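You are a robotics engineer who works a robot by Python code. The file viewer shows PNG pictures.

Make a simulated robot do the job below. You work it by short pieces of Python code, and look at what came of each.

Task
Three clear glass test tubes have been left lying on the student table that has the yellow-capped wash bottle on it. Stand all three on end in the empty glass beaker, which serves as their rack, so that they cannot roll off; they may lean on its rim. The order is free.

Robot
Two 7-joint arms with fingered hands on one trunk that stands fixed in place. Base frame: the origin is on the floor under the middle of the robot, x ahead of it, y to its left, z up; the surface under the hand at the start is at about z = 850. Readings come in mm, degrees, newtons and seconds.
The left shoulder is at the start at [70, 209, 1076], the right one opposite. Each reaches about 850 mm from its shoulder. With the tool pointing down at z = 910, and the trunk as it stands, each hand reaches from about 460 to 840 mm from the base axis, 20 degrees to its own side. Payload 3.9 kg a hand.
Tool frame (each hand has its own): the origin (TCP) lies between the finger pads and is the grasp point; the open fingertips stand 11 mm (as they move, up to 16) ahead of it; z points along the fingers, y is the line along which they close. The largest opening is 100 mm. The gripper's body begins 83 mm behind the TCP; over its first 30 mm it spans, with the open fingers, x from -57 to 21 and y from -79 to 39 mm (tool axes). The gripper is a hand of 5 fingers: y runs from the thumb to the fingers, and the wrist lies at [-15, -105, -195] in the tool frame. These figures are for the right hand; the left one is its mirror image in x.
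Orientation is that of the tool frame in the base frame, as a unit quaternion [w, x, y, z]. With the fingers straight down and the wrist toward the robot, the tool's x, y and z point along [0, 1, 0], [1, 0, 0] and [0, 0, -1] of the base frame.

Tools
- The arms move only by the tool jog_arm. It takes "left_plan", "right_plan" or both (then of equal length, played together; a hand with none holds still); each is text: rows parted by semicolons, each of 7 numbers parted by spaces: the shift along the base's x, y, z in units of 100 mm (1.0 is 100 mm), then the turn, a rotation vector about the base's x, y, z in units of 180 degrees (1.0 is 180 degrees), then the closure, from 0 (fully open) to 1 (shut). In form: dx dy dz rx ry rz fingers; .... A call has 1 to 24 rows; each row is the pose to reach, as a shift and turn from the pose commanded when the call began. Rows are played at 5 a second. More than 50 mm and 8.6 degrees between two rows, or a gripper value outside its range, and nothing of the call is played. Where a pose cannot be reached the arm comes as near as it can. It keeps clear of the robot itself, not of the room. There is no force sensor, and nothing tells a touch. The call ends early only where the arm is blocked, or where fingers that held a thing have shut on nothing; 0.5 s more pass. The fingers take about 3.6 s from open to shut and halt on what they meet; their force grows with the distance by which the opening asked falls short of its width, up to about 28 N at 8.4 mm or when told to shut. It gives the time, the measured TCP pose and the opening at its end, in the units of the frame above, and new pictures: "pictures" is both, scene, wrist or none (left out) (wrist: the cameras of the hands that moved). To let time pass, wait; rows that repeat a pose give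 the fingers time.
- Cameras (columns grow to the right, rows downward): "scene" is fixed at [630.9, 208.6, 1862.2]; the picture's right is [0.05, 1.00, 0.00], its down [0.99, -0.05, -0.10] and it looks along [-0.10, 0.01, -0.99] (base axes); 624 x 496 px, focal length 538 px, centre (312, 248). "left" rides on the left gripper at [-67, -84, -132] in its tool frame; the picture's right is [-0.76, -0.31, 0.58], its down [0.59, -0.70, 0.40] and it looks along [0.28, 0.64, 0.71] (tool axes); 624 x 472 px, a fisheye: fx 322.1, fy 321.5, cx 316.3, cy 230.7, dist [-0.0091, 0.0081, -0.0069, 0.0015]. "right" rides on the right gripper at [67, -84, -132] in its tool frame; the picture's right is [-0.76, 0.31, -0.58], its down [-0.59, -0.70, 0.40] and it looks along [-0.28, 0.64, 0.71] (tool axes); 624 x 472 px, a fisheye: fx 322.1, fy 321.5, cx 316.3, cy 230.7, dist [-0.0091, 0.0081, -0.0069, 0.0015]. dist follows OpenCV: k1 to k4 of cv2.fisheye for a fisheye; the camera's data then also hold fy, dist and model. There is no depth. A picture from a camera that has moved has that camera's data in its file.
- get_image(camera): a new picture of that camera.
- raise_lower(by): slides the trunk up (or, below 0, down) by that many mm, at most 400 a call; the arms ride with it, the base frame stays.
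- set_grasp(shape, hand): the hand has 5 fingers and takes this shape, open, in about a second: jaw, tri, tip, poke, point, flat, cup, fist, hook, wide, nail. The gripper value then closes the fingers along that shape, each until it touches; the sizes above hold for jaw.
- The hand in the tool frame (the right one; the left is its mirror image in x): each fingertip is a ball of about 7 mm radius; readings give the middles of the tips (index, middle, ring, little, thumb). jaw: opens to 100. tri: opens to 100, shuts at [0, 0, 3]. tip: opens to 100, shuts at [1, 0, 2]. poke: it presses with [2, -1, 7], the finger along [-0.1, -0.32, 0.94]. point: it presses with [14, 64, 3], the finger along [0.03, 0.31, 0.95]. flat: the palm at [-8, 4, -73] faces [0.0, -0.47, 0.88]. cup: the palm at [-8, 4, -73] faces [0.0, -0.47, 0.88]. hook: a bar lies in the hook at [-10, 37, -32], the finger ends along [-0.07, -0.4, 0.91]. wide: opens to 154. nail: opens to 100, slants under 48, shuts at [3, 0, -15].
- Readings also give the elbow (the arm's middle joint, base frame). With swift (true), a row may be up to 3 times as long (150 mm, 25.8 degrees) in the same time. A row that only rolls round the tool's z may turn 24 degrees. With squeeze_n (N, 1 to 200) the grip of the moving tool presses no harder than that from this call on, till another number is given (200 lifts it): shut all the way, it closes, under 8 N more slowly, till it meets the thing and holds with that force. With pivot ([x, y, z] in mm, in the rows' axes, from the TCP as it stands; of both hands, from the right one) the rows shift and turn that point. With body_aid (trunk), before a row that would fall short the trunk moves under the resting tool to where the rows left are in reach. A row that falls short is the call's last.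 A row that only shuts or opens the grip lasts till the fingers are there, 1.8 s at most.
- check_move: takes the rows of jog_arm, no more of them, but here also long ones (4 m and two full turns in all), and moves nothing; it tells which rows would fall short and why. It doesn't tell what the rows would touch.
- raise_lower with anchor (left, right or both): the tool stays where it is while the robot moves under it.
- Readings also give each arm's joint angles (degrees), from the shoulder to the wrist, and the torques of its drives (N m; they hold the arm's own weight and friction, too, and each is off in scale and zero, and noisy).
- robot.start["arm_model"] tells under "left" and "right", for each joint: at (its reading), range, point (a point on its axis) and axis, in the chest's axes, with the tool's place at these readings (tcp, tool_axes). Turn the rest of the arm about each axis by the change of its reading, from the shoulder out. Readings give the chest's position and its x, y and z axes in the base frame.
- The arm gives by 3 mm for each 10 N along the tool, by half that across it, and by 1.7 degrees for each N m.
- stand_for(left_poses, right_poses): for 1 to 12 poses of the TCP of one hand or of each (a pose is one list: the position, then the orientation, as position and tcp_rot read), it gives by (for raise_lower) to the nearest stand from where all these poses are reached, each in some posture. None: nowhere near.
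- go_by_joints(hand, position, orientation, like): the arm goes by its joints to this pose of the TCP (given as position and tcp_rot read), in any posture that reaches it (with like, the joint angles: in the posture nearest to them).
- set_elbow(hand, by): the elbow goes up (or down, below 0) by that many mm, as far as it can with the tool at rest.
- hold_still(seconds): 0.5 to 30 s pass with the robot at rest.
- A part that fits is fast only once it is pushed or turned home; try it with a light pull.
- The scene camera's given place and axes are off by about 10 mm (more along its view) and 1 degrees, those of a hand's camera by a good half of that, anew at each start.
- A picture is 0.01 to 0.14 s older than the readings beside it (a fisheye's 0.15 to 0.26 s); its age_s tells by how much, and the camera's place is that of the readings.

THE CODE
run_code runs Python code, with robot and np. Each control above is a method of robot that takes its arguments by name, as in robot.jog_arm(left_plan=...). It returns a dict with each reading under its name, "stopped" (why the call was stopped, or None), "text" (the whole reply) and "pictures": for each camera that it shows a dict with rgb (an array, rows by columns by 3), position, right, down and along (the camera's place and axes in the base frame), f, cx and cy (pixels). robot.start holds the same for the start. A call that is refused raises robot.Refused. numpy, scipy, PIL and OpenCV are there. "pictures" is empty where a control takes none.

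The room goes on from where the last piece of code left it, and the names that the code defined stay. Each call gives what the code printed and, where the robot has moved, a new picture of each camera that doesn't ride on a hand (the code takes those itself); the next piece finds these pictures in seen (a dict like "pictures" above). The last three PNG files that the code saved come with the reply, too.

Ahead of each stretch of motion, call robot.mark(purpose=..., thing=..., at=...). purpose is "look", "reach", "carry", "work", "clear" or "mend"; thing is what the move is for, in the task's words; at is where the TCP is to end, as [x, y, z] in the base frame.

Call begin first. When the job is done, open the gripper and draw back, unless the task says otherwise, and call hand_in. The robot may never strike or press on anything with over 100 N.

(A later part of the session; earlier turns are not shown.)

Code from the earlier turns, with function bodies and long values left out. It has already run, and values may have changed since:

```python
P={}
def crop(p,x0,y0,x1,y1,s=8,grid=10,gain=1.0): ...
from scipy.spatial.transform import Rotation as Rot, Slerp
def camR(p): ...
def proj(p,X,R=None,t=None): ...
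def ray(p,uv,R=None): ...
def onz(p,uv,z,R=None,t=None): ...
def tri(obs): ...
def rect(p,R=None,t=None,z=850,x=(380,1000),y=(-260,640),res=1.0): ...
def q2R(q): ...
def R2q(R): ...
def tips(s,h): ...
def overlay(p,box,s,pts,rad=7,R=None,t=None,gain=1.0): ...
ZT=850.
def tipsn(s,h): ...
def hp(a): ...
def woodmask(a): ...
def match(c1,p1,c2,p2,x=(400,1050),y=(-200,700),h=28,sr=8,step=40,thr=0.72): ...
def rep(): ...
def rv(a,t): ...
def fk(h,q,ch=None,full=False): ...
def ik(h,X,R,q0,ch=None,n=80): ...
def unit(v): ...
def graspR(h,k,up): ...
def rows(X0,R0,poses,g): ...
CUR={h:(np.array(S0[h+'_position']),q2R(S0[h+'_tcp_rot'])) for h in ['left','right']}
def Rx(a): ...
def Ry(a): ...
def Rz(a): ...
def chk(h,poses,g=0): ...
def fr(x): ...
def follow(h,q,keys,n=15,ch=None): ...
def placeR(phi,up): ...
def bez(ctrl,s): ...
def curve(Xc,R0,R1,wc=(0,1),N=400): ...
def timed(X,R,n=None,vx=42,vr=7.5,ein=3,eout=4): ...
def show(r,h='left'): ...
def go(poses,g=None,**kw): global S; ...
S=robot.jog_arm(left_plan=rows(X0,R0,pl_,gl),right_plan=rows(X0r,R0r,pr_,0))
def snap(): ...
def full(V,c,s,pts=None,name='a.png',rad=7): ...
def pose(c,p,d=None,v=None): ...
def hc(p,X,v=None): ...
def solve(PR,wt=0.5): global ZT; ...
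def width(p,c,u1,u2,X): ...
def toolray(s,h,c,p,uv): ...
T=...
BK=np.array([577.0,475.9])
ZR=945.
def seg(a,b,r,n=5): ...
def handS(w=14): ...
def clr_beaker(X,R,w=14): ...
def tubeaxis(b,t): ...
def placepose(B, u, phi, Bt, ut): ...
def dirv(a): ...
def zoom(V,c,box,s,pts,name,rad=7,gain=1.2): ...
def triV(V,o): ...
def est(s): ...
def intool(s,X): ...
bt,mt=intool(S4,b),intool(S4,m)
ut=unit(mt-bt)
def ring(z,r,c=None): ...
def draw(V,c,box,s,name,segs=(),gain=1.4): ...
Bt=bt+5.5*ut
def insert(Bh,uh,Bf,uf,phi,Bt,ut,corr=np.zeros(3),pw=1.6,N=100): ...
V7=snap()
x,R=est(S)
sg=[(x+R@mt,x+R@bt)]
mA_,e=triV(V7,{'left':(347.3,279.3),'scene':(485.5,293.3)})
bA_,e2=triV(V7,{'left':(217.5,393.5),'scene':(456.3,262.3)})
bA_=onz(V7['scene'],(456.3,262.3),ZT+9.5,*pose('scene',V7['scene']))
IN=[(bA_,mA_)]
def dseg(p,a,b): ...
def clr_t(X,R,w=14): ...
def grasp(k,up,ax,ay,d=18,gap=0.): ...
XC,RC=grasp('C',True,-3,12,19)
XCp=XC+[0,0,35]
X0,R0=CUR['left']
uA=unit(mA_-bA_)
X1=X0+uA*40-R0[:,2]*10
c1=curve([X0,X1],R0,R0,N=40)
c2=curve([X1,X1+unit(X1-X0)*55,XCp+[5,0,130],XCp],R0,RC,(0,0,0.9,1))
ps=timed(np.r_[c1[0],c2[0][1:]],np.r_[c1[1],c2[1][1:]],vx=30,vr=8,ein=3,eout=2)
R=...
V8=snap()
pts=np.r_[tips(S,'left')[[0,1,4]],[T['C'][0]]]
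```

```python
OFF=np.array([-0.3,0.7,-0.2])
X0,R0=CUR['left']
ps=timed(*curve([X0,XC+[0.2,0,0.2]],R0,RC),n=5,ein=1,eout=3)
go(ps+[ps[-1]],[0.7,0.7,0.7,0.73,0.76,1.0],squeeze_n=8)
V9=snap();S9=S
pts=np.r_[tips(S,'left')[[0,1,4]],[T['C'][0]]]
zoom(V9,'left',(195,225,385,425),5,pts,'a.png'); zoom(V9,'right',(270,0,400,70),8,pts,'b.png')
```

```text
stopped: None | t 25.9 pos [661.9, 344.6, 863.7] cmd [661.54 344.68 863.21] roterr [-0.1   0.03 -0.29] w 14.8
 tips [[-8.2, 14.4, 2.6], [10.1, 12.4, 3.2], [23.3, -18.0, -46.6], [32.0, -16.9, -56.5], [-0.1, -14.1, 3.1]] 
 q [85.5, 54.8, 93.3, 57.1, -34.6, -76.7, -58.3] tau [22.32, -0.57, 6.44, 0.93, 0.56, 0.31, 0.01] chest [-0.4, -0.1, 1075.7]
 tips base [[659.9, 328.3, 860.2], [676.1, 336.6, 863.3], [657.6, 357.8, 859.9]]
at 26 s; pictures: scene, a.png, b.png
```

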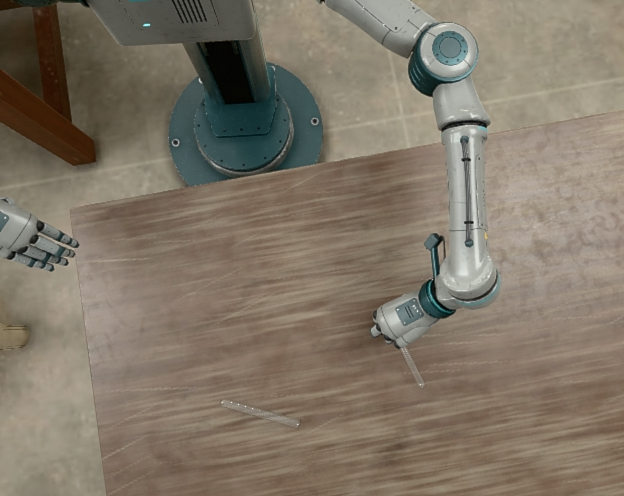

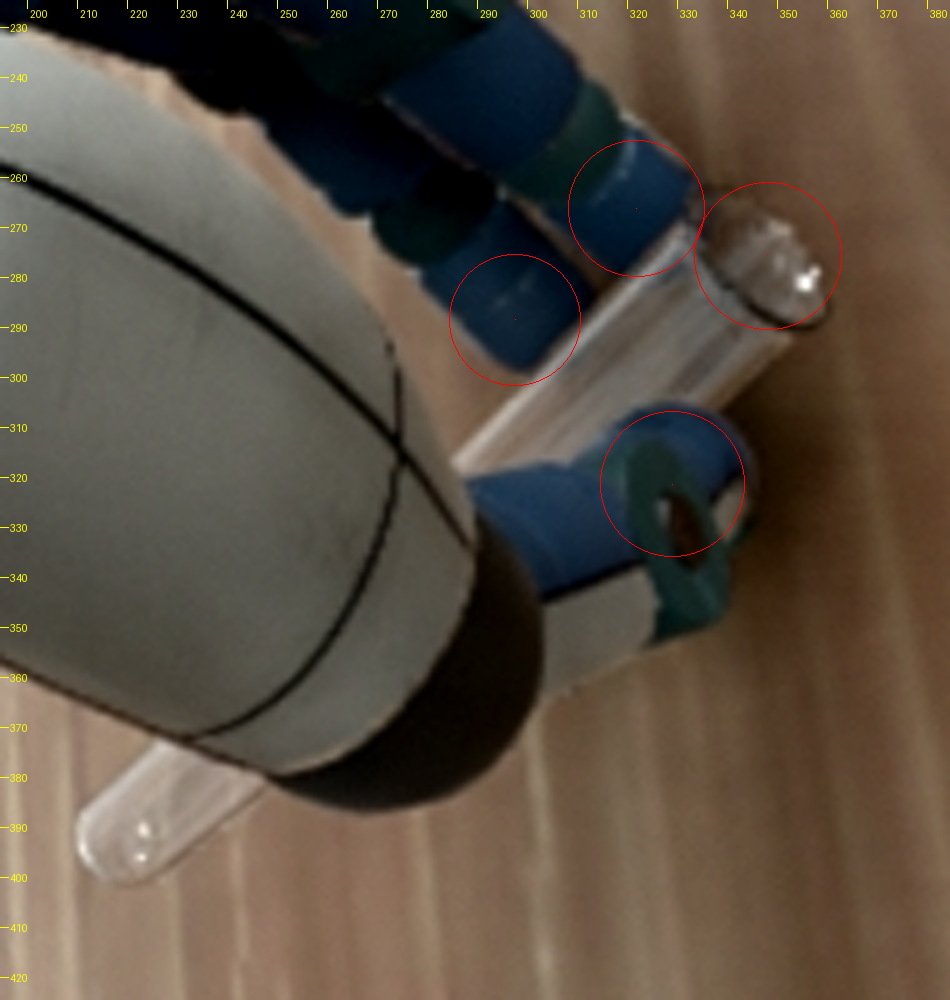

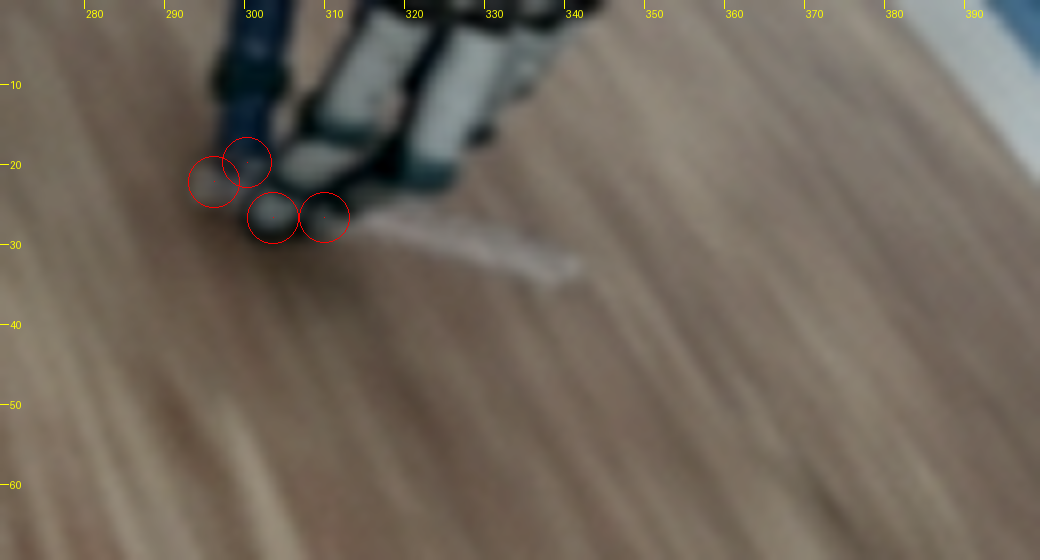

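```python
pz=pose('left',V9['left']); x9,R9=np.array(S9['left_position']),q2R(S9['left_tcp_rot'])
m=onz(V9['left'],(346.3,276.3),858.8,*pz); b=onz(V9['left'],(218.5,393),858,*pz); print(m,b,np.linalg.norm(m-b), onz(V9['scene'],(421,384.5),858,*pose('scene',V9['scene'])))
print('old',Bt,mt,ut)
mt=(m-x9)@R9; ut=unit(mt-(b-x9)@R9); Bt=mt-143*ut; bt=mt-150*ut; print('new',Bt,mt,ut)
print('box',onz(P['left'],(180,377),ZT,*pose('left',P['left'])))
def dtt(B,u):
    p=B+np.outer(np.linspace(0,143,60),u); return min(dseg(p,a,b).min() for a,b in IN)
Bf,uf=tubeaxis(dirv(131)*21,dirv(61)*22)
print(Bf-np.r_[BK,ZT],uf,dtt(Bf,uf))
for phi in (-65,-75,-85,-95):
    XF,RF=placepose(Bf,uf,phi,Bt,ut); print(phi,XF,clr_beaker(XF,RF,26),clr_t(XF,RF,13),clr_t(XF,RF,26))
```

```text
[645.29 338.2  858.8 ] [777.91 392.75 858.  ] 143.40447236599857 [775.84 392.82 858.  ]
old [121.71  -5.96  35.91] [-16.23   1.06   3.82] [-0.97  0.05 -0.23]
new [121.28  -5.17  31.18] [-18.43  -0.03   1.12] [-0.98  0.04 -0.21]
box [ 369.14 1065.86  850.92]
[-13.78  15.85   9.5 ] [0.28 0.04 0.96] 15.1764188688745
-65 [596.48 501.36 980.87] (np.float64(17.000250500397243), array([ 8.6, 20. ,  4. ]), np.float64(87.99663532141824)) 4.178464429276655 6.385798988106572
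-75 [597.33 501.55 980.62] (np.float64(16.261892147217292), array([ 8.6, 20. ,  4. ]), np.float64(84.64918952196592)) 1.667832811843315 2.985540715384026
-85 [598.21 501.57 980.37] (np.float64(15.522023475344287), array([ 8.6, 20. ,  4. ]), np.float64(81.3918117284237)) -0.8344019602795232 -0.5657024989435886
-95 [599.07 501.44 980.12] (np.float64(14.845129090884218), array([ 8.6, 20. ,  4. ]), np.float64(78.34823605465249)) -3.1965352812248327 -4.211478884185318
at 26 s; pictures: none, as the robot has not moved
```

```python
Bt=np.array([121.5,-5.8,32.3]); mt=np.array([-17.3,0.5,2.5]); ut=unit(mt-Bt); bt=Bt-7*ut
phi=-60; corr=np.array([2.5,0,0.])
XF,RF=placepose(Bf,uf,phi,Bt,ut)
Bh=np.r_[BK+[-9,13],ZR+7+20]; uh=unit([0.1,0.03,1]); XH,RH=placepose(Bh,uh,phi,Bt,ut); XH=XH+corr
X0,R0=CUR['left']; X1=X0+[0,0,24]
c2=curve([X1,X1+[0,0,170],XH+[-30,-90,70],XH+[-25,-10,50],XH],R0,RH,(0,0,0.85,1,1))
ps=[(X0+[0,0,z],R0) for z in (4,12,24)]+timed(*c2,vx=32,vr=8,ein=1,eout=3)
print(len(ps)); ok=True
for X,R in ps:
    B=X+R@Bt; u=R@ut; p=B+np.outer(np.linspace(0,143,30),u); db=(np.hypot(np.linalg.norm(p[:,:2]-BK,axis=1)-34,np.maximum(0,p[:,2]-ZR))-8).min()
    v=np.array([clr_beaker(X,R)[0],clr_t(X,R),dtt(B,u)-14,db]); print(X.round(),B.round(),v); ok&=v.min()>14
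r=chk('left',ps,1); print(r['text'][:200],ok)
if ok and len(ps)<=24 and r['text'].startswith('every'):
    robot.mark(purpose='carry',thing='second test tube',at=[float(a) for a in XF])
    go(ps)
    V10=snap();S10=S
    x,R=CUR['left']; x=x-corr; sg=[(x+R@mt,x+R@Bt)]+IN
    draw(V10,'left',(130,240,380,472),4,'a.png',sg); draw(V10,'scene',(420,215,560,325),8,'b.png',sg)
```

```text
23
[662. 345. 867.] [777. 394. 861.] [ 32.94  16.36 146.75 112.22]
[662. 345. 875.] [777. 394. 869.] [ 40.31  19.89 145.42 112.22]
[662. 345. 887.] [777. 394. 881.] [ 51.55  26.42 143.56 112.22]
[661. 345. 903.] [777. 395. 896.] [ 64.9   36.05 141.1  111.96]
[658. 347. 934.] [772. 399. 924.] [ 68.24  55.93 134.46 109.87]
[653. 350. 965.] [763. 408. 947.] [ 73.73  75.51 123.98 106.29]
[646. 355. 994.] [750. 420. 967.] [ 84.53  79.41 109.74 105.23]
[ 638.  361. 1018.] [735. 431. 979.] [ 95.09  82.37  96.79 104.31]
[ 630.  367. 1037.] [720. 441. 988.] [102.45  87.92  84.21 101.19]
[ 623.  374. 1054.] [704. 449. 994.] [110.78  94.9   71.06  95.09]
[ 615.  381. 1069.] [687. 456. 998.] [119.53  99.14  57.03  85.85]
[ 608.  388. 1082.] [ 671.  461. 1000.] [128.36 101.72  42.06  74.39]
[ 601.  396. 1093.] [ 654.  465. 1002.] [137.02 103.99  26.59  64.37]
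[ 595.  404. 1103.] [ 638.  468. 1004.] [145.33 107.06  13.26  57.08]
[ 588.  413. 1112.] [ 622.  470. 1005.] [153.13 110.79   6.29  53.34]
[ 583.  423. 1120.] [ 607.  471. 1006.] [160.21 112.94  10.18  53.4 ]
[ 577.  433. 1126.] [ 593.  472. 1007.] [160.91 115.19  20.11  56.52]
[ 572.  445. 1130.] [ 580.  472. 1007.] [157.91 117.63  30.76  60.88]
[ 569.  458. 1132.] [ 570.  473. 1007.] [153.45 119.57  39.46  59.04]
[ 567.  474. 1128.] [ 562.  477. 1002.] [146.05 119.34  43.69  52.59]
[ 571.  489. 1117.] [562. 483. 991.] [133.87 107.29  38.44  41.5 ]
[ 577.  496. 1104.] [567. 487. 979.] [122.56  94.37  29.04  30.78]
[ 580.  498. 1097.] [570. 489. 972.] [116.57  87.32  23.51  25.29]
every row is in reach
left fingertips at the last pose, as now bent (base frame): [[595.0, 501.0, 1103.0], [591.0, 504.0, 1087.0], [539.0, 533.0, 1086.0], [533.0, 544.0, 1080.0], [569.0, 489.0, 1097.0 False
at 26 s; pictures: scene
```

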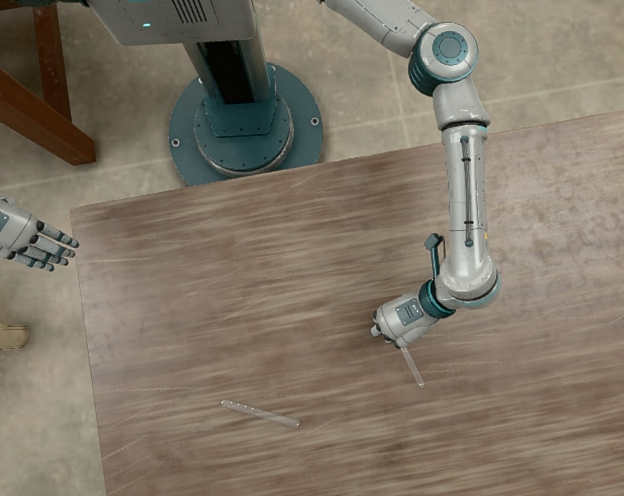

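```python
def audit(ps,lim=14,w=14):
    ok=True
    for X,R in ps:
        B=X+R@Bt; u=R@ut; p=B+np.outer(np.linspace(0,143,30),u); db=(np.hypot(np.linalg.norm(p[:,:2]-BK,axis=1)-34,np.maximum(0,p[:,2]-ZR))-8).min()
        cb=clr_beaker(X,R,w); v=np.array([cb[0],clr_t(X,R,w),dtt(B,u)-14,db]); print(X.round(),B.round(),v.round(1),round(cb[2])); ok&=v.min()>lim
    return ok
c2=curve([X1,X1+[0,0,150],np.array([585,340,1110]),XH+[-20,-50,45],XH],R0,RH,(0,0.05,0.95,1,1))
ps=[(X0+[0,0,z],R0) for z in (4,12,24)]+timed(*c2,vx=32,vr=8,ein=1,eout=3)
ok=audit(ps); r=chk('left',ps,1); print(len(ps),r['text'][:30],ok)
if ok and len(ps)<=24 and r['text'].startswith('every'):
    robot.mark(purpose='carry',thing='second test tube',at=[float(a) for a in XF])
    go(ps)
    V10=snap();S10=S
    x,R=CUR['left']; x=x-corr; sg=[(x+R@mt,x+R@Bt)]+IN
    draw(V10,'left',(130,240,380,472),4,'a.png',sg); draw(V10,'scene',(420,215,560,325),8,'b.png',sg)
```

```text
[662. 345. 867.] [777. 394. 861.] [ 32.9  16.4 146.8 112.2] 4
[662. 345. 875.] [777. 394. 869.] [ 40.3  19.9 145.4 112.2] 12
[662. 345. 887.] [777. 394. 881.] [ 51.5  26.4 143.6 112.2] 24
[661. 345. 903.] [776. 395. 895.] [ 64.9  35.  141.5 112.4] 39
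[659. 345. 934.] [771. 401. 920.] [ 69.   52.6 136.2 112.3] 70
[654. 345. 962.] [760. 408. 937.] [ 74.6  67.8 128.1 110.9] 97
[649. 346. 983.] [748. 415. 948.] [ 81.9  78.5 118.7 109.7] 117
[ 644.  348. 1001.] [736. 420. 954.] [ 89.4  86.5 109.2 107. ] 134
[ 638.  350. 1016.] [722. 425. 959.] [ 96.9  88.8  99.3 101.7] 149
[ 633.  353. 1029.] [707. 428. 961.] [104.2  87.4  88.9  93.8] 162
[ 627.  356. 1042.] [692. 430. 964.] [111.5  86.9  78.   83.2] 174
[ 621.  360. 1053.] [677. 430. 965.] [118.6  87.3  67.3  70.6] 186
[ 615.  365. 1064.] [662. 430. 967.] [122.9  86.8  57.3  58. ] 197
[ 609.  370. 1074.] [646. 429. 969.] [124.   86.6  49.   47. ] 208
[ 603.  377. 1084.] [631. 428. 972.] [125.9  84.5  43.6  38.6] 218
[ 597.  385. 1092.] [616. 427. 975.] [128.5  83.5  41.8  33.5] 224
[ 591.  396. 1101.] [602. 427. 979.] [131.2  84.3  43.1  32.1] 226
[ 585.  409. 1108.] [588. 429. 984.] [134.   87.1  46.   33.4] 227
[ 579.  428. 1114.] [576. 435. 988.] [132.   91.8  47.8  35.9] 227
[ 574.  456. 1115.] [566. 452. 990.] [127.4  98.1  42.9  37.3] 223
[ 575.  479. 1109.] [566. 471. 984.] [123.1  98.5  33.6  36.6] 215
[ 578.  492. 1102.] [568. 483. 977.] [119.1  91.4  26.7  31.1] 207
[ 580.  498. 1097.] [570. 489. 972.] [116.6  87.3  23.5  25.3] 203
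23 every row is in reach
left fin True
stopped: None | t 30.9 pos [580.3, 499.4, 1096.8] cmd [ 580.21  498.05 1097.14] roterr [ 0.15 -0.29  0.05] w 14.7
 tips [[-8.4, 13.1, 2.6], [8.8, 11.4, 4.1], [22.5, -19.0, -54.2], [32.3, -16.8, -63.0], [0.3, -15.9, 3.3]] 
 q [102.5, 93.5, 87.6, 78.2, -18.4, -51.8, 36.1] tau [11.92, -3.19, 8.67, 0.62, 0.58, 0.52, -0.12] chest [0.5, -0.0, 1074.9]
 tips base [[594.2, 502.2, 1103.7], [590.7, 503.1, 1086.7], [568.0, 488.8, 1096.6]]
at 31 s; pictures: scene, a.png, b.png
```

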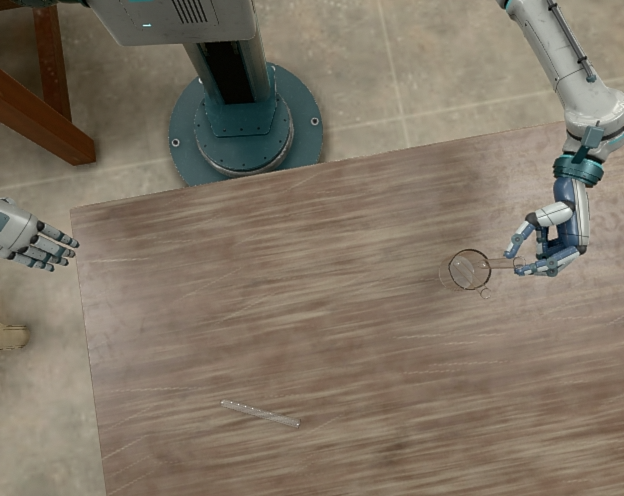

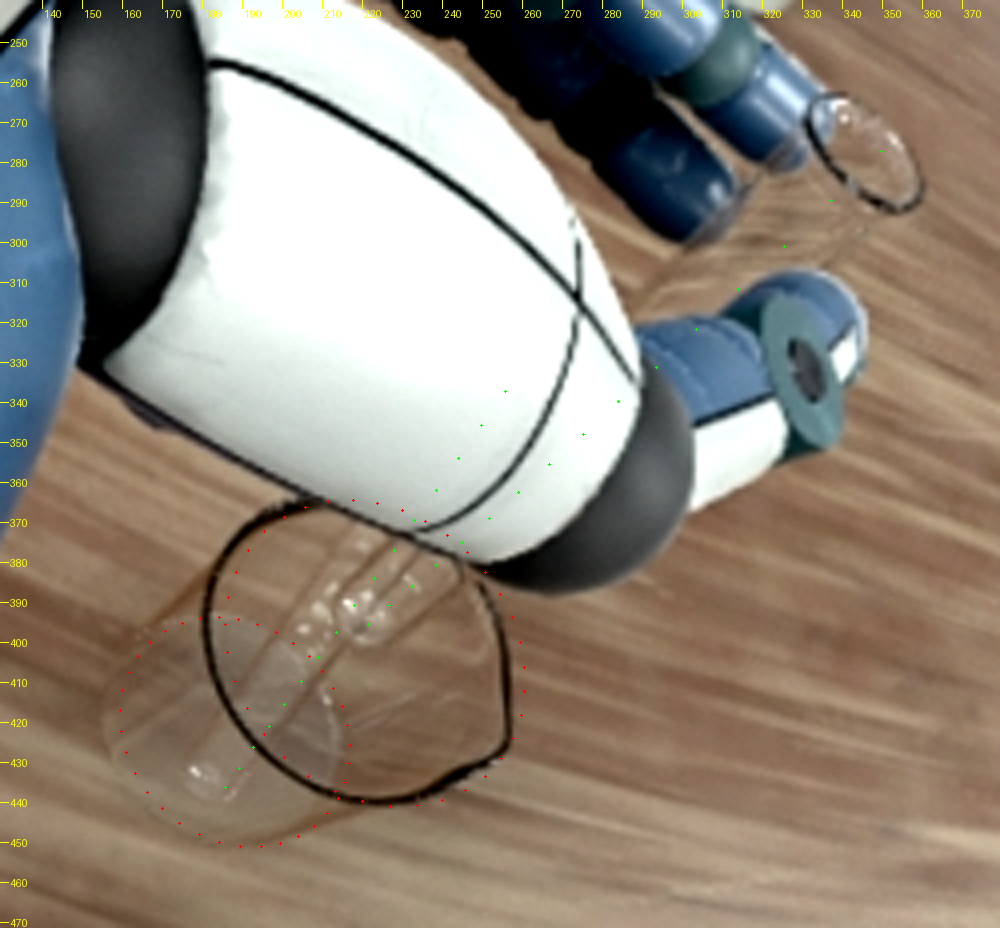

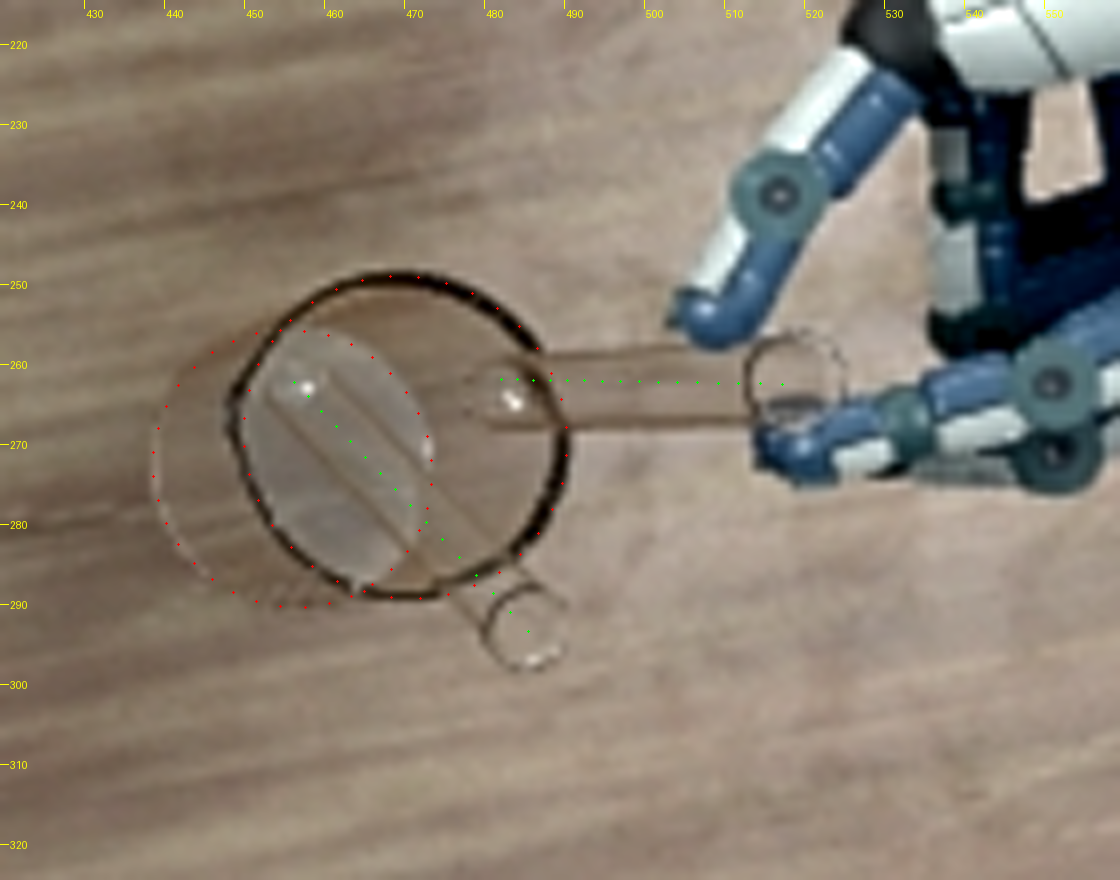

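```python
x,R=CUR['left']; x=x-corr; pz=pose('scene',V10['scene'])
m=onz(V10['scene'],(518.7,261.8),(x+R@mt)[2],*pz); b=onz(V10['scene'],(482.3,263.7),(x+R@Bt)[2],*pz)
print(m-(x+R@mt),b-(x+R@Bt))
mt=(m-x)@R; Bt=(b-x)@R; ut=unit(mt-Bt)
Bf,uf=tubeaxis(dirv(130)*21.3,dirv(61)*22); Bf[2]=ZT+9.5
def insert2(X0,R0,Bc,uf,phi,N=100):
    # bottom follows the Bezier Bc, the hand turns evenly
    XF,RF=placepose(Bc[-1],uf,phi,Bt,ut); s=np.linspace(0,1,N); B=bez([X0-corr+R0@Bt]+list(Bc),s)
    Rs=Rot.from_rotvec(np.outer(s,Rot.from_matrix(RF@R0.T).as_rotvec())).as_matrix()@R0
    return B-Rs@Bt+corr,Rs
ps=timed(*insert2(*CUR['left'],[np.r_[BK+[-11,16.5],ZT+50],Bf],uf,phi),vx=17,vr=4,ein=1,eout=7)
audit([(X-corr,R) for X,R in ps]); print(chk('left',ps,1)['text'][:30])
go(ps)
V11=snap();S11=S
x,R=CUR['left']; x=x-corr; sg=[(x+R@mt,x+R@Bt)]+IN
draw(V11,'left',(150,230,400,472),4,'a.png',sg); draw(V11,'scene',(420,225,540,325),8,'b.png',sg)
```

```text
[-0.86  2.01  0.  ] [ 2.91 -0.06  0.  ]
[ 579.  498. 1089.] [570. 489. 964.] [109.4  79.9  20.3  18.8] 195
[ 581.  499. 1072.] [569. 490. 947.] [95.1 64.  14.9 10.1] 179
[ 583.  499. 1056.] [568. 491. 931.] [81.4 48.6  9.9  8.8] 163
[ 585.  500. 1039.] [567. 491. 915.] [68.6 34.   5.7  7.7] 147
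[ 587.  500. 1025.] [566. 492. 901.] [57.1 22.9  2.9  6.8] 133
[ 590.  500. 1012.] [565. 492. 889.] [46.8 15.8  1.5  6.1] 121
[ 591.  500. 1002.] [565. 492. 880.] [36.4 12.2  1.2  5.6] 111
[593. 500. 994.] [564. 492. 872.] [28.2  7.5  1.4  5.2] 104
[594. 500. 988.] [564. 492. 866.] [22.1  5.5  1.5  4.9] 98
[595. 500. 984.] [563. 492. 862.] [18.2  4.6  1.5  4.3] 94
[596. 500. 982.] [563. 492. 860.] [16.3  4.3  1.4  3.9] 92
every row is in reach
left fin
stopped: None | t 33.3 pos [597.8, 500.1, 982.3] cmd [598.2  499.98 981.6 ] roterr [ 0.12 -0.16  0.06] w 14.7
 tips [[-8.4, 13.1, 2.6], [8.8, 11.4, 4.1], [22.5, -19.0, -54.2], [32.3, -16.8, -63.0], [0.3, -15.9, 3.3]] 
 q [97.5, 88.5, 79.2, 73.2, -17.9, -50.4, 34.4] tau [13.0, -2.19, 8.08, -0.21, 0.54, 0.44, -0.1] chest [0.6, -0.1, 1074.9]
 tips base [[612.8, 503.0, 986.2], [605.9, 504.0, 970.3], [585.8, 489.4, 984.5]]
at 33 s; pictures: scene, a.png, b.png
```

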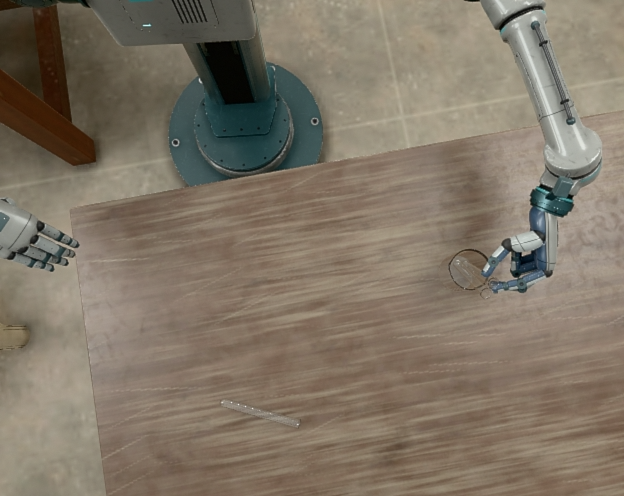

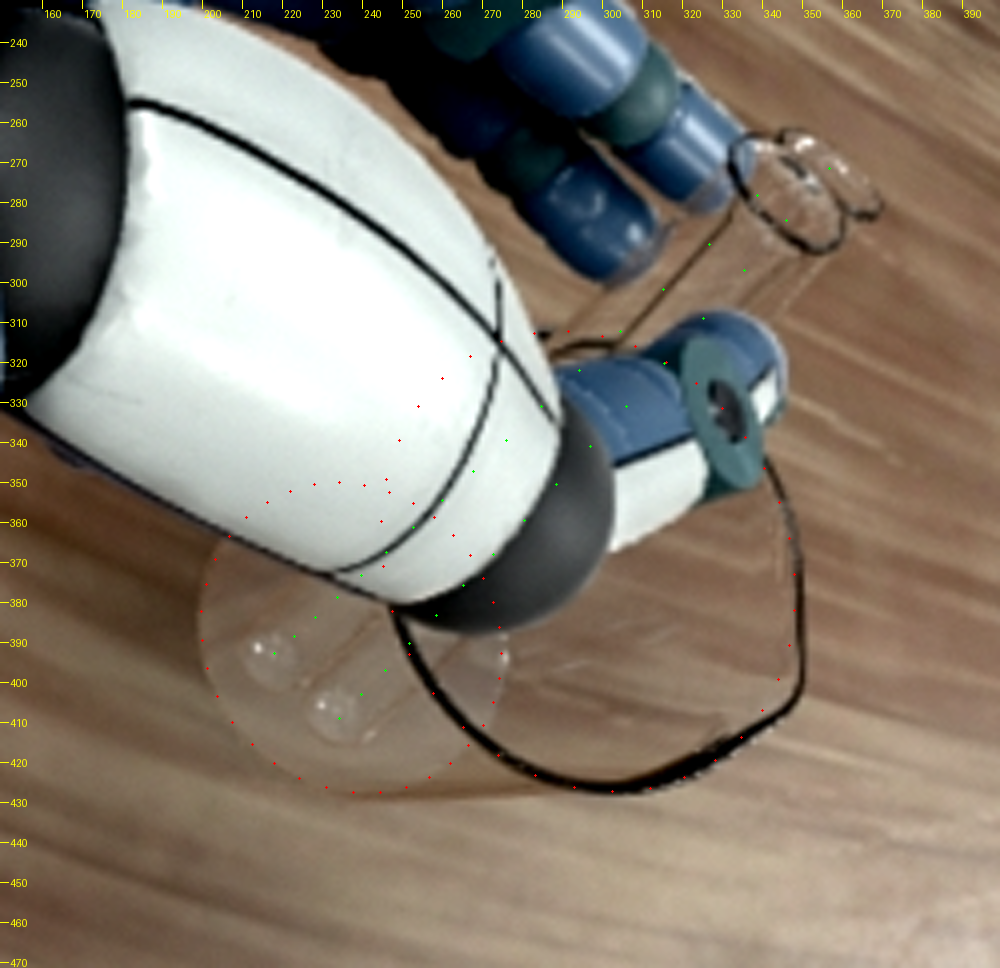

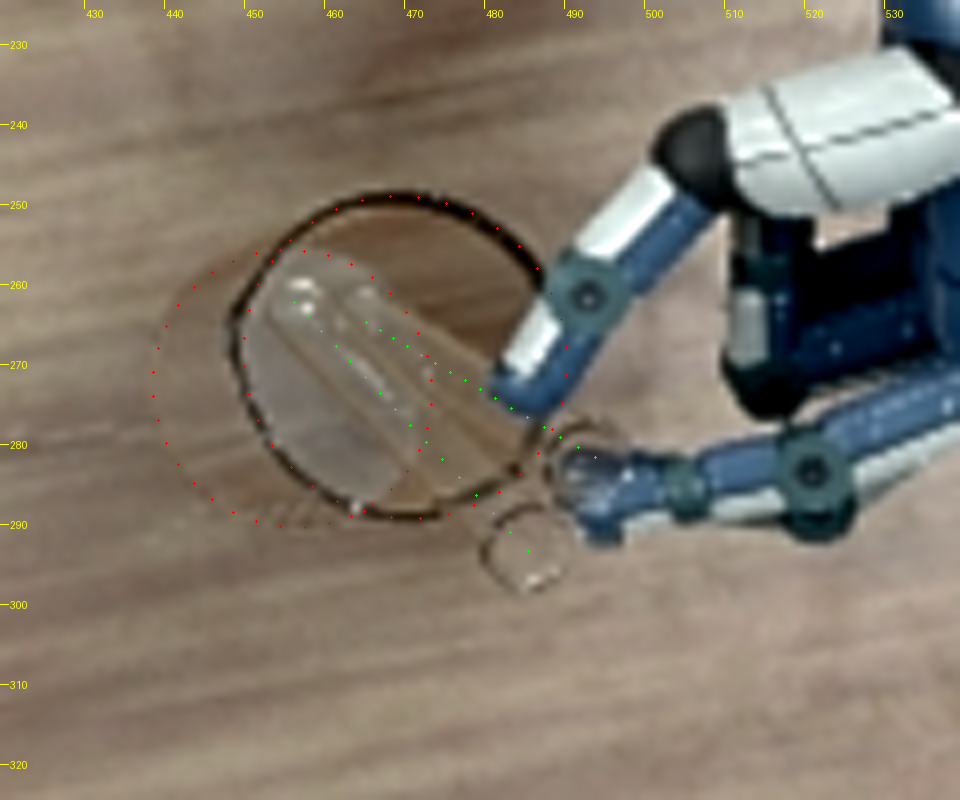

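```python
X0,R0=CUR['left']; X1=X0+[0,0,-0.8]
robot.mark(purpose='clear',thing='second test tube',at=[float(a) for a in X1])
go([(X1,R0)],[0.72])
V12=snap();S12=S
draw(V12,'left',(150,230,400,472),4,'a.png',sg); draw(V12,'scene',(420,225,540,325),8,'b.png',sg,gain=2)
```

```text
stopped: None | t 34.6 pos [597.1, 498.4, 980.7] cmd [598.2  499.98 980.8 ] roterr [ 0.21 -0.11 -0.07] w 28.9
 tips [[-8.1, 20.0, 2.8], [7.2, 20.8, 3.5], [23.6, -16.5, -42.4], [33.4, -16.2, -52.4], [0.7, -22.5, 3.1]] 
 q [97.5, 88.5, 79.2, 73.2, -17.8, -50.3, 34.2] tau [14.38, -1.87, 8.21, -0.02, 0.62, 0.43, -0.07] chest [0.5, -0.1, 1074.9]
 tips base [[617.9, 504.6, 982.7], [613.3, 507.3, 968.3], [579.4, 484.6, 984.1]]
at 35 s; pictures: scene, a.png, b.png
```

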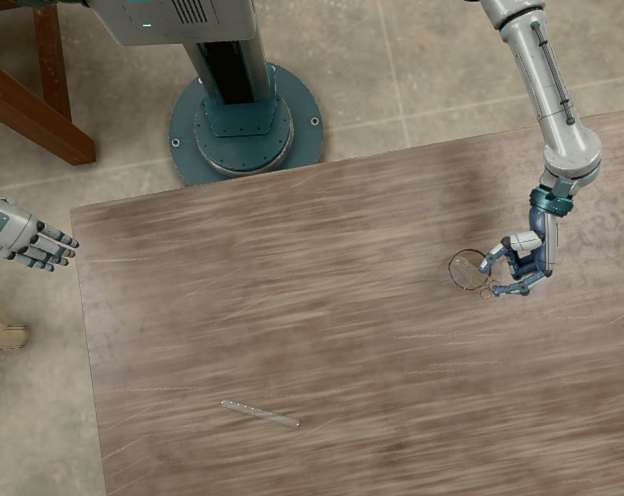

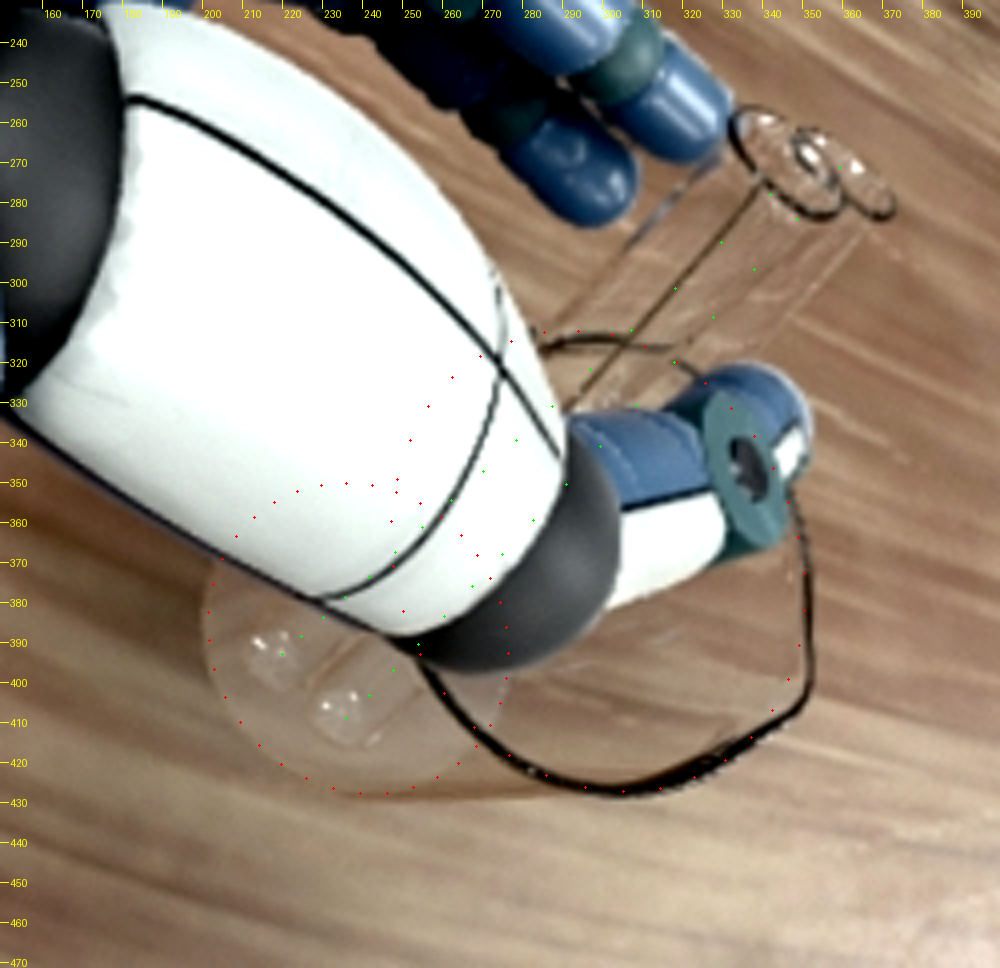

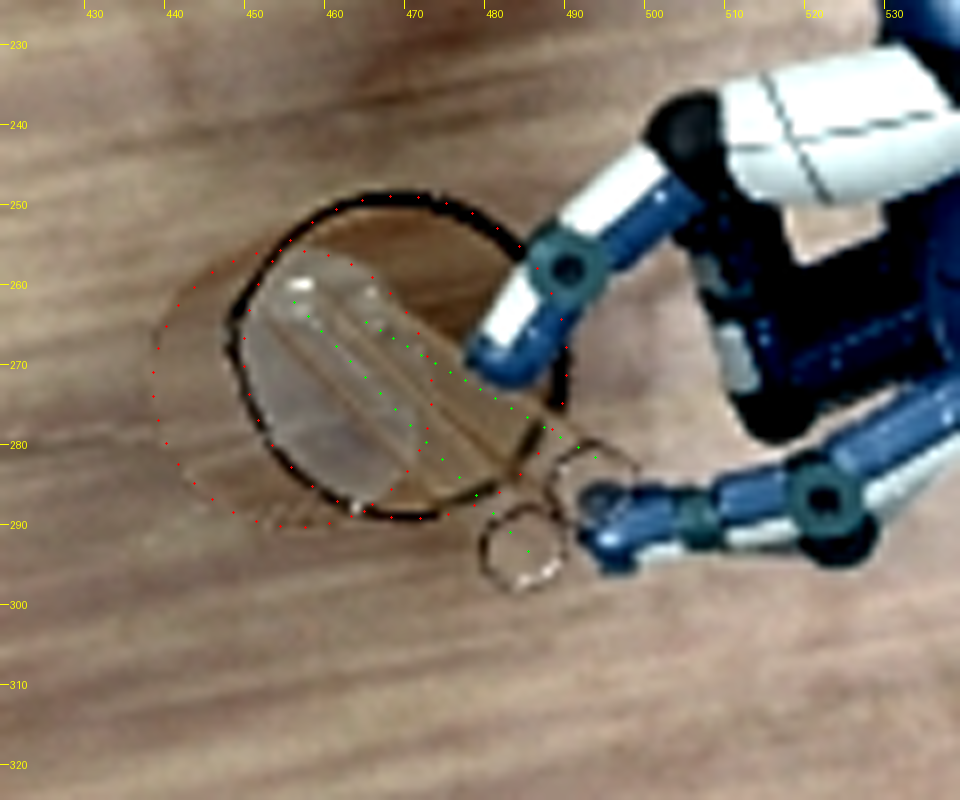

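```python
pz=pose('scene',V12['scene'])
mC_,e=triV(V12,{'left':(346,270),'scene':(494,285)}); mA_,e2=triV(V12,{'left':(360.5,273),'scene':(485,293.2)})
bC_=onz(V12['scene'],(464.8,264.5),ZT+9.3,*pz); bA_=onz(V12['scene'],(456,262.2),ZT+9.3,*pz)
IN=[(bA_,mA_),(bC_,mC_)]; print([(a-np.r_[BK,ZT],b-np.r_[BK,ZT],np.linalg.norm(a-b)) for a,b in IN],e,e2)
X0,R0=CUR['left']; X1=X0+unit(mC_-bC_)*36-R0[:,2]*16+R0[:,1]*5
for ay in (0,5):
  for ax in (-6,-7,-8,-9,-10):
    XB,RB=grasp('B',False,ax,ay,19)
    r=chk('left',[(X1,R0),(XB+[-8,0,35],RB),(XB,RB)],.75); print(ax,ay,XB,r['text'].split('\n')[0][:150])
```

```text
[(array([-19.68,  -0.54,   9.3 ]), array([ 42.86,   7.1 , 139.22]), np.float64(144.39580460611754)), (array([-14.45,  15.39,   9.3 ]), array([ 30.82,  20.41, 146.44]), np.float64(144.5112833272651))] [np.float64(0.04061460098994081), np.float64(0.040614600989805176)] [np.float64(0.00784087493979973), np.float64(0.00784087493976034)]
-6 0 [826.09 149.47 862.88] left hand would fall short: row 2, 3 (row 2: the arm is stretched; short by 9.0 mm and 2.0 degrees; no clear posture reaches the last pose from here; 
-7 0 [826.03 149.49 863.17] left hand would fall short: row 2, 3 (row 2: the arm is stretched; short by 4.0 mm and 1.0 degrees; no clear posture reaches the last pose from here; 
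-8 0 [825.96 149.52 863.46] left hand would fall short: row 3 (row 3: the arm is stretched; short by 29.0 mm and 0.0 degrees; no clear posture reaches the last pose from here; it
-9 0 [825.9  149.54 863.74] left hand would fall short: row 3 (row 3: the arm is stretched; short by 12.0 mm and 0.0 degrees; no clear posture reaches the last pose from here; it
-10 0 [825.83 149.56 864.03] every row is in reach
-6 5 [825.99 149.14 862.87] left hand would fall short: row 3 (row 3: the arm is stretched; short by 33.0 mm and 0.0 degrees; no clear posture reaches the last pose from here; it
-7 5 [825.92 149.16 863.16] left hand would fall short: row 3 (row 3: the arm is stretched; short by 20.0 mm and 0.0 degrees; no clear posture reaches the last pose from here; it
-8 5 [825.86 149.18 863.45] left hand would fall short: row 3 (row 3: the arm is stretched; short by 7.0 mm and 0.0 degrees; no clear posture reaches the last pose from here; it 
-9 5 [825.79 149.2  863.73] every row is in reach
-10 5 [825.73 149.23 864.02] every row is in reach
at 35 s; pictures: scene
```

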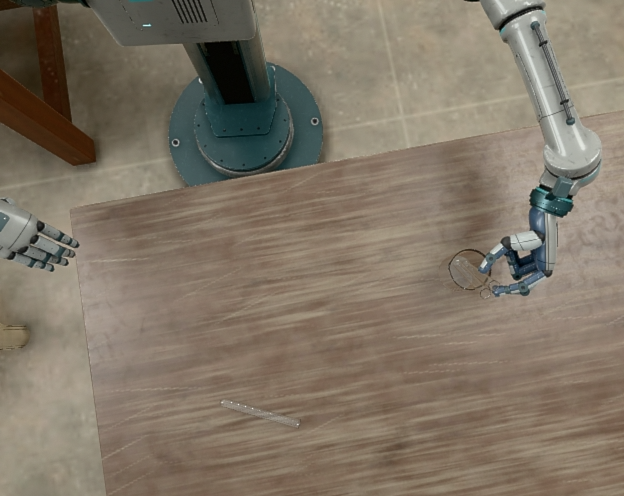

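```python
XB,RB=grasp('B',False,-10.5,5,19)
mt=(T['B'][0]-XB)@RB; ut=unit(T['B'][0]-T['B'][1])@RB; Bt=mt-143*ut; print(XB,mt,ut,(XB+np.array([[-8.2,13,2.8],[8.8,11.7,3.7],[0,-15,3.2]])@RB.T)[:,2]-ZT)
Bf,uf=tubeaxis(dirv(-129)*21,dirv(-34)*22.3); print(dtt(Bf,uf),uf)
Bh=np.r_[BK+[-6,-13],ZR+27]; uh=unit([0.12,0,1])
for phi in (-10,10,40,55,65,75,85,95):
    XF,RF=placepose(Bf,uf,phi,Bt,ut); XH,RH=placepose(Bh,uh,phi,Bt,ut)
    r=chk('left',[(X1,R0),(XB+[-8,0,35],RB),(XB,RB),(XB+[-20,0,60],RB),(XH+[20,-80,20],RH),(XH,RH),(XF,RF)],.75)
    print(phi,XF,np.array([clr_beaker(XF,RF,26)[0],clr_beaker(XF,RF,26)[2],clr_t(XF,RF,13),clr_t(XF,RF,26)]),r['text'].split('\n')[0][:200])
    q,w=follow('left',S['left_joint angles'],[(X1,R0),(XB,RB),(XB+[-20,0,60],RB),(XH+[20,-80,20],RH),(XH,RH),(XF,RF)]); print('    ',q.round(),round(w,1))
```

```text
[825.69 149.24 864.16] [18.78 -0.32  7.36] [1.   0.   0.09] [12.16 12.49  7.36]
16.45988138494181 [0.35 0.04 0.94]
-10 [601.83 465.46 978.07] [ 17.31  65.98  -9.79 -11.07] left hand would fall short: row 6, 7 (row 6: joint 1, 7 at its end (1 is at the shoulder); short by 77.0 mm and 2.0 degrees; another posture of the arm reaches the last pose; with body_aid the robot l
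     [  91.   87.   82.   73.   16.  -70. -150.] 0.2
10 [601.95 463.61 978.11] [16.31 78.69 -5.11 -5.63] every row is in reach
     [ 167.  111.   26.   95.  -44.  -48. -121.] 0.2
40 [603.17 461.11 977.76] [15.25 86.98  1.82  2.29] every row is in reach
     [ 146.  101.   36.  114. -129.  -32.  -41.] 0.2
55 [604.22 460.13 977.42] [14.67 85.43  5.07  7.66] every row is in reach
     [ 161.   87.   14.  116. -149.  -51.   -1.] 0.2
65 [605.05 459.64 977.13] [14.19 82.26  7.12 10.74] every row is in reach
     [ 151.   68.   16.  115. -146.  -65.   23.] 0.2
75 [605.97 459.31 976.8 ] [13.62 77.06  8.55 12.98] every row is in reach
     [ 146.   49.   13.  111. -134.  -75.   40.] 0.2
85 [606.95 459.16 976.44] [12.96 70.07  6.55 10.5 ] every row is in reach
     [ 139.   38.   15.  105. -120.  -85.   47.] 0.2
95 [607.94 459.2  976.06] [12.25 61.5   4.35  7.77] every row is in reach
     [ 132.   30.   17.   96. -106.  -94.   51.] 0.2
at 35 s; pictures: scene
```

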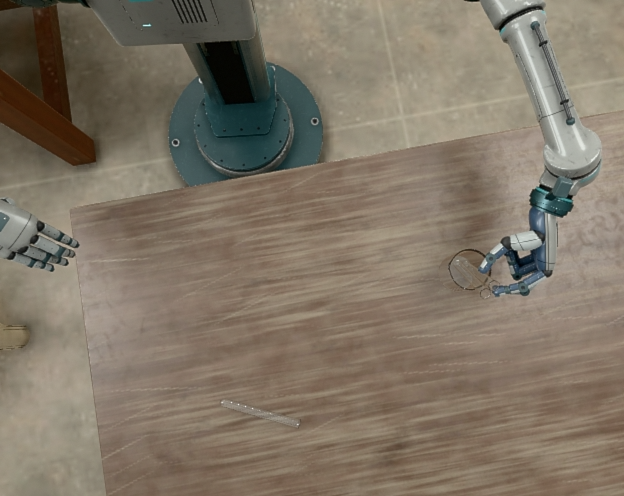

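```python
print('bottle',onz(P['right'],(248,78),ZT,*pose('right',P['right'])))
XBp=XB+[-6,2,32]
c1=curve([X0,X0-R0[:,2]*10+R0[:,1]*5+unit(mC_-bC_)*6,X1],R0,R0,N=40)
dr=unit(c1[0][-1]-c1[0][-2])
c2=curve([X1,X1+dr*75,XBp+[-45,70,120],XBp],R0,RB,(0,0,0.95,1))
ps=timed(np.r_[c1[0],c2[0][1:]],np.r_[c1[1],c2[1][1:]],vx=36,vr=8,ein=4,eout=3)
ok=True
for i,(X,R) in enumerate(ps):
    v=np.array([clr_beaker(X,R,28)[0],clr_t(X,R,28)]); print(X.round(),v); ok&=v.min()>(1 if i<3 else 12)
r=chk('left',ps+[(XB,RB)],.72); print(len(ps),r['text'][:200],ok)
if ok and r['text'].startswith('every'):
    robot.mark(purpose='reach',thing='third test tube',at=[float(a) for a in XB])
    go(ps,0.72)
    V13=snap();S13=S
    print(fk('left',S['left_joint angles'],np.array(S['chest position']))[0])
    pts=np.r_[tips(S,'left')[[0,1,4]],[T['B'][0],T['B'][1]]]
    full(V13,'left',2,pts,'a.png'); zoom(V13,'right',(350,60,450,170),9,pts,'b.png'); draw(V13,'scene',(420,225,540,325),8,'c.png',IN,gain=2)
```

```text
bottle [1075.92  384.35  850.92]
[599. 505. 986.] [24.13  6.  ]
[602. 511. 997.] [37.56  6.83]
[ 606.  517. 1017.] [57.77 14.5 ]
[ 618.  510. 1039.] [77.98 28.84]
[ 635.  485. 1046.] [83.24 32.5 ]
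[ 651.  458. 1047.] [87.29 31.21]
[ 667.  431. 1044.] [92.68 41.28]
[ 683.  403. 1039.] [101.77  56.63]
[ 698.  374. 1032.] [115.41  79.81]
[ 714.  345. 1023.] [133.12 100.88]
[ 729.  316. 1012.] [149.54 116.16]
[ 745.  287. 1000.] [160.29 134.67]
[759. 259. 987.] [175.26 157.17]
[774. 232. 971.] [193.17 181.98]
[788. 206. 954.] [212.6 207.6]
[802. 182. 934.] [231.97 230.23]
[811. 165. 916.] [243.29 244.63]
[817. 156. 903.] [248.73 252.69]
[820. 151. 896.] [250.79 256.03]
19 every row is in reach
left fingertips at the last pose, as now bent (base frame): [[842.0, 136.0, 864.0], [848.0, 151.0, 864.0], [808.0, 176.0, 904.0], [810.0, 184.0, 915.0], [805.0, 156.0, 857.0]] True
stopped: None | t 39.0 pos [819.0, 151.6, 897.4] cmd [819.69 151.24 896.16] roterr [-0.07  0.21 -0.08] w 25.7
 tips [[-8.6, 21.6, 4.1], [7.2, 20.8, 3.5], [24.1, -16.5, -39.8], [32.8, -16.6, -48.8], [0.7, -22.5, 3.1]] 
 q [92.9, 15.3, 78.3, 31.8, -70.9, -45.6, 10.2] tau [31.7, -0.04, 4.39, -1.49, -0.02, 0.66, 0.05] chest [0.7, 0.8, 1075.4]
 tips base [[837.4, 136.9, 896.5], [841.3, 152.2, 898.3], [798.8, 159.2, 890.4]]
[820.28 151.67 896.27]
at 39 s; pictures: scene, a.png, b.png, c.png
```

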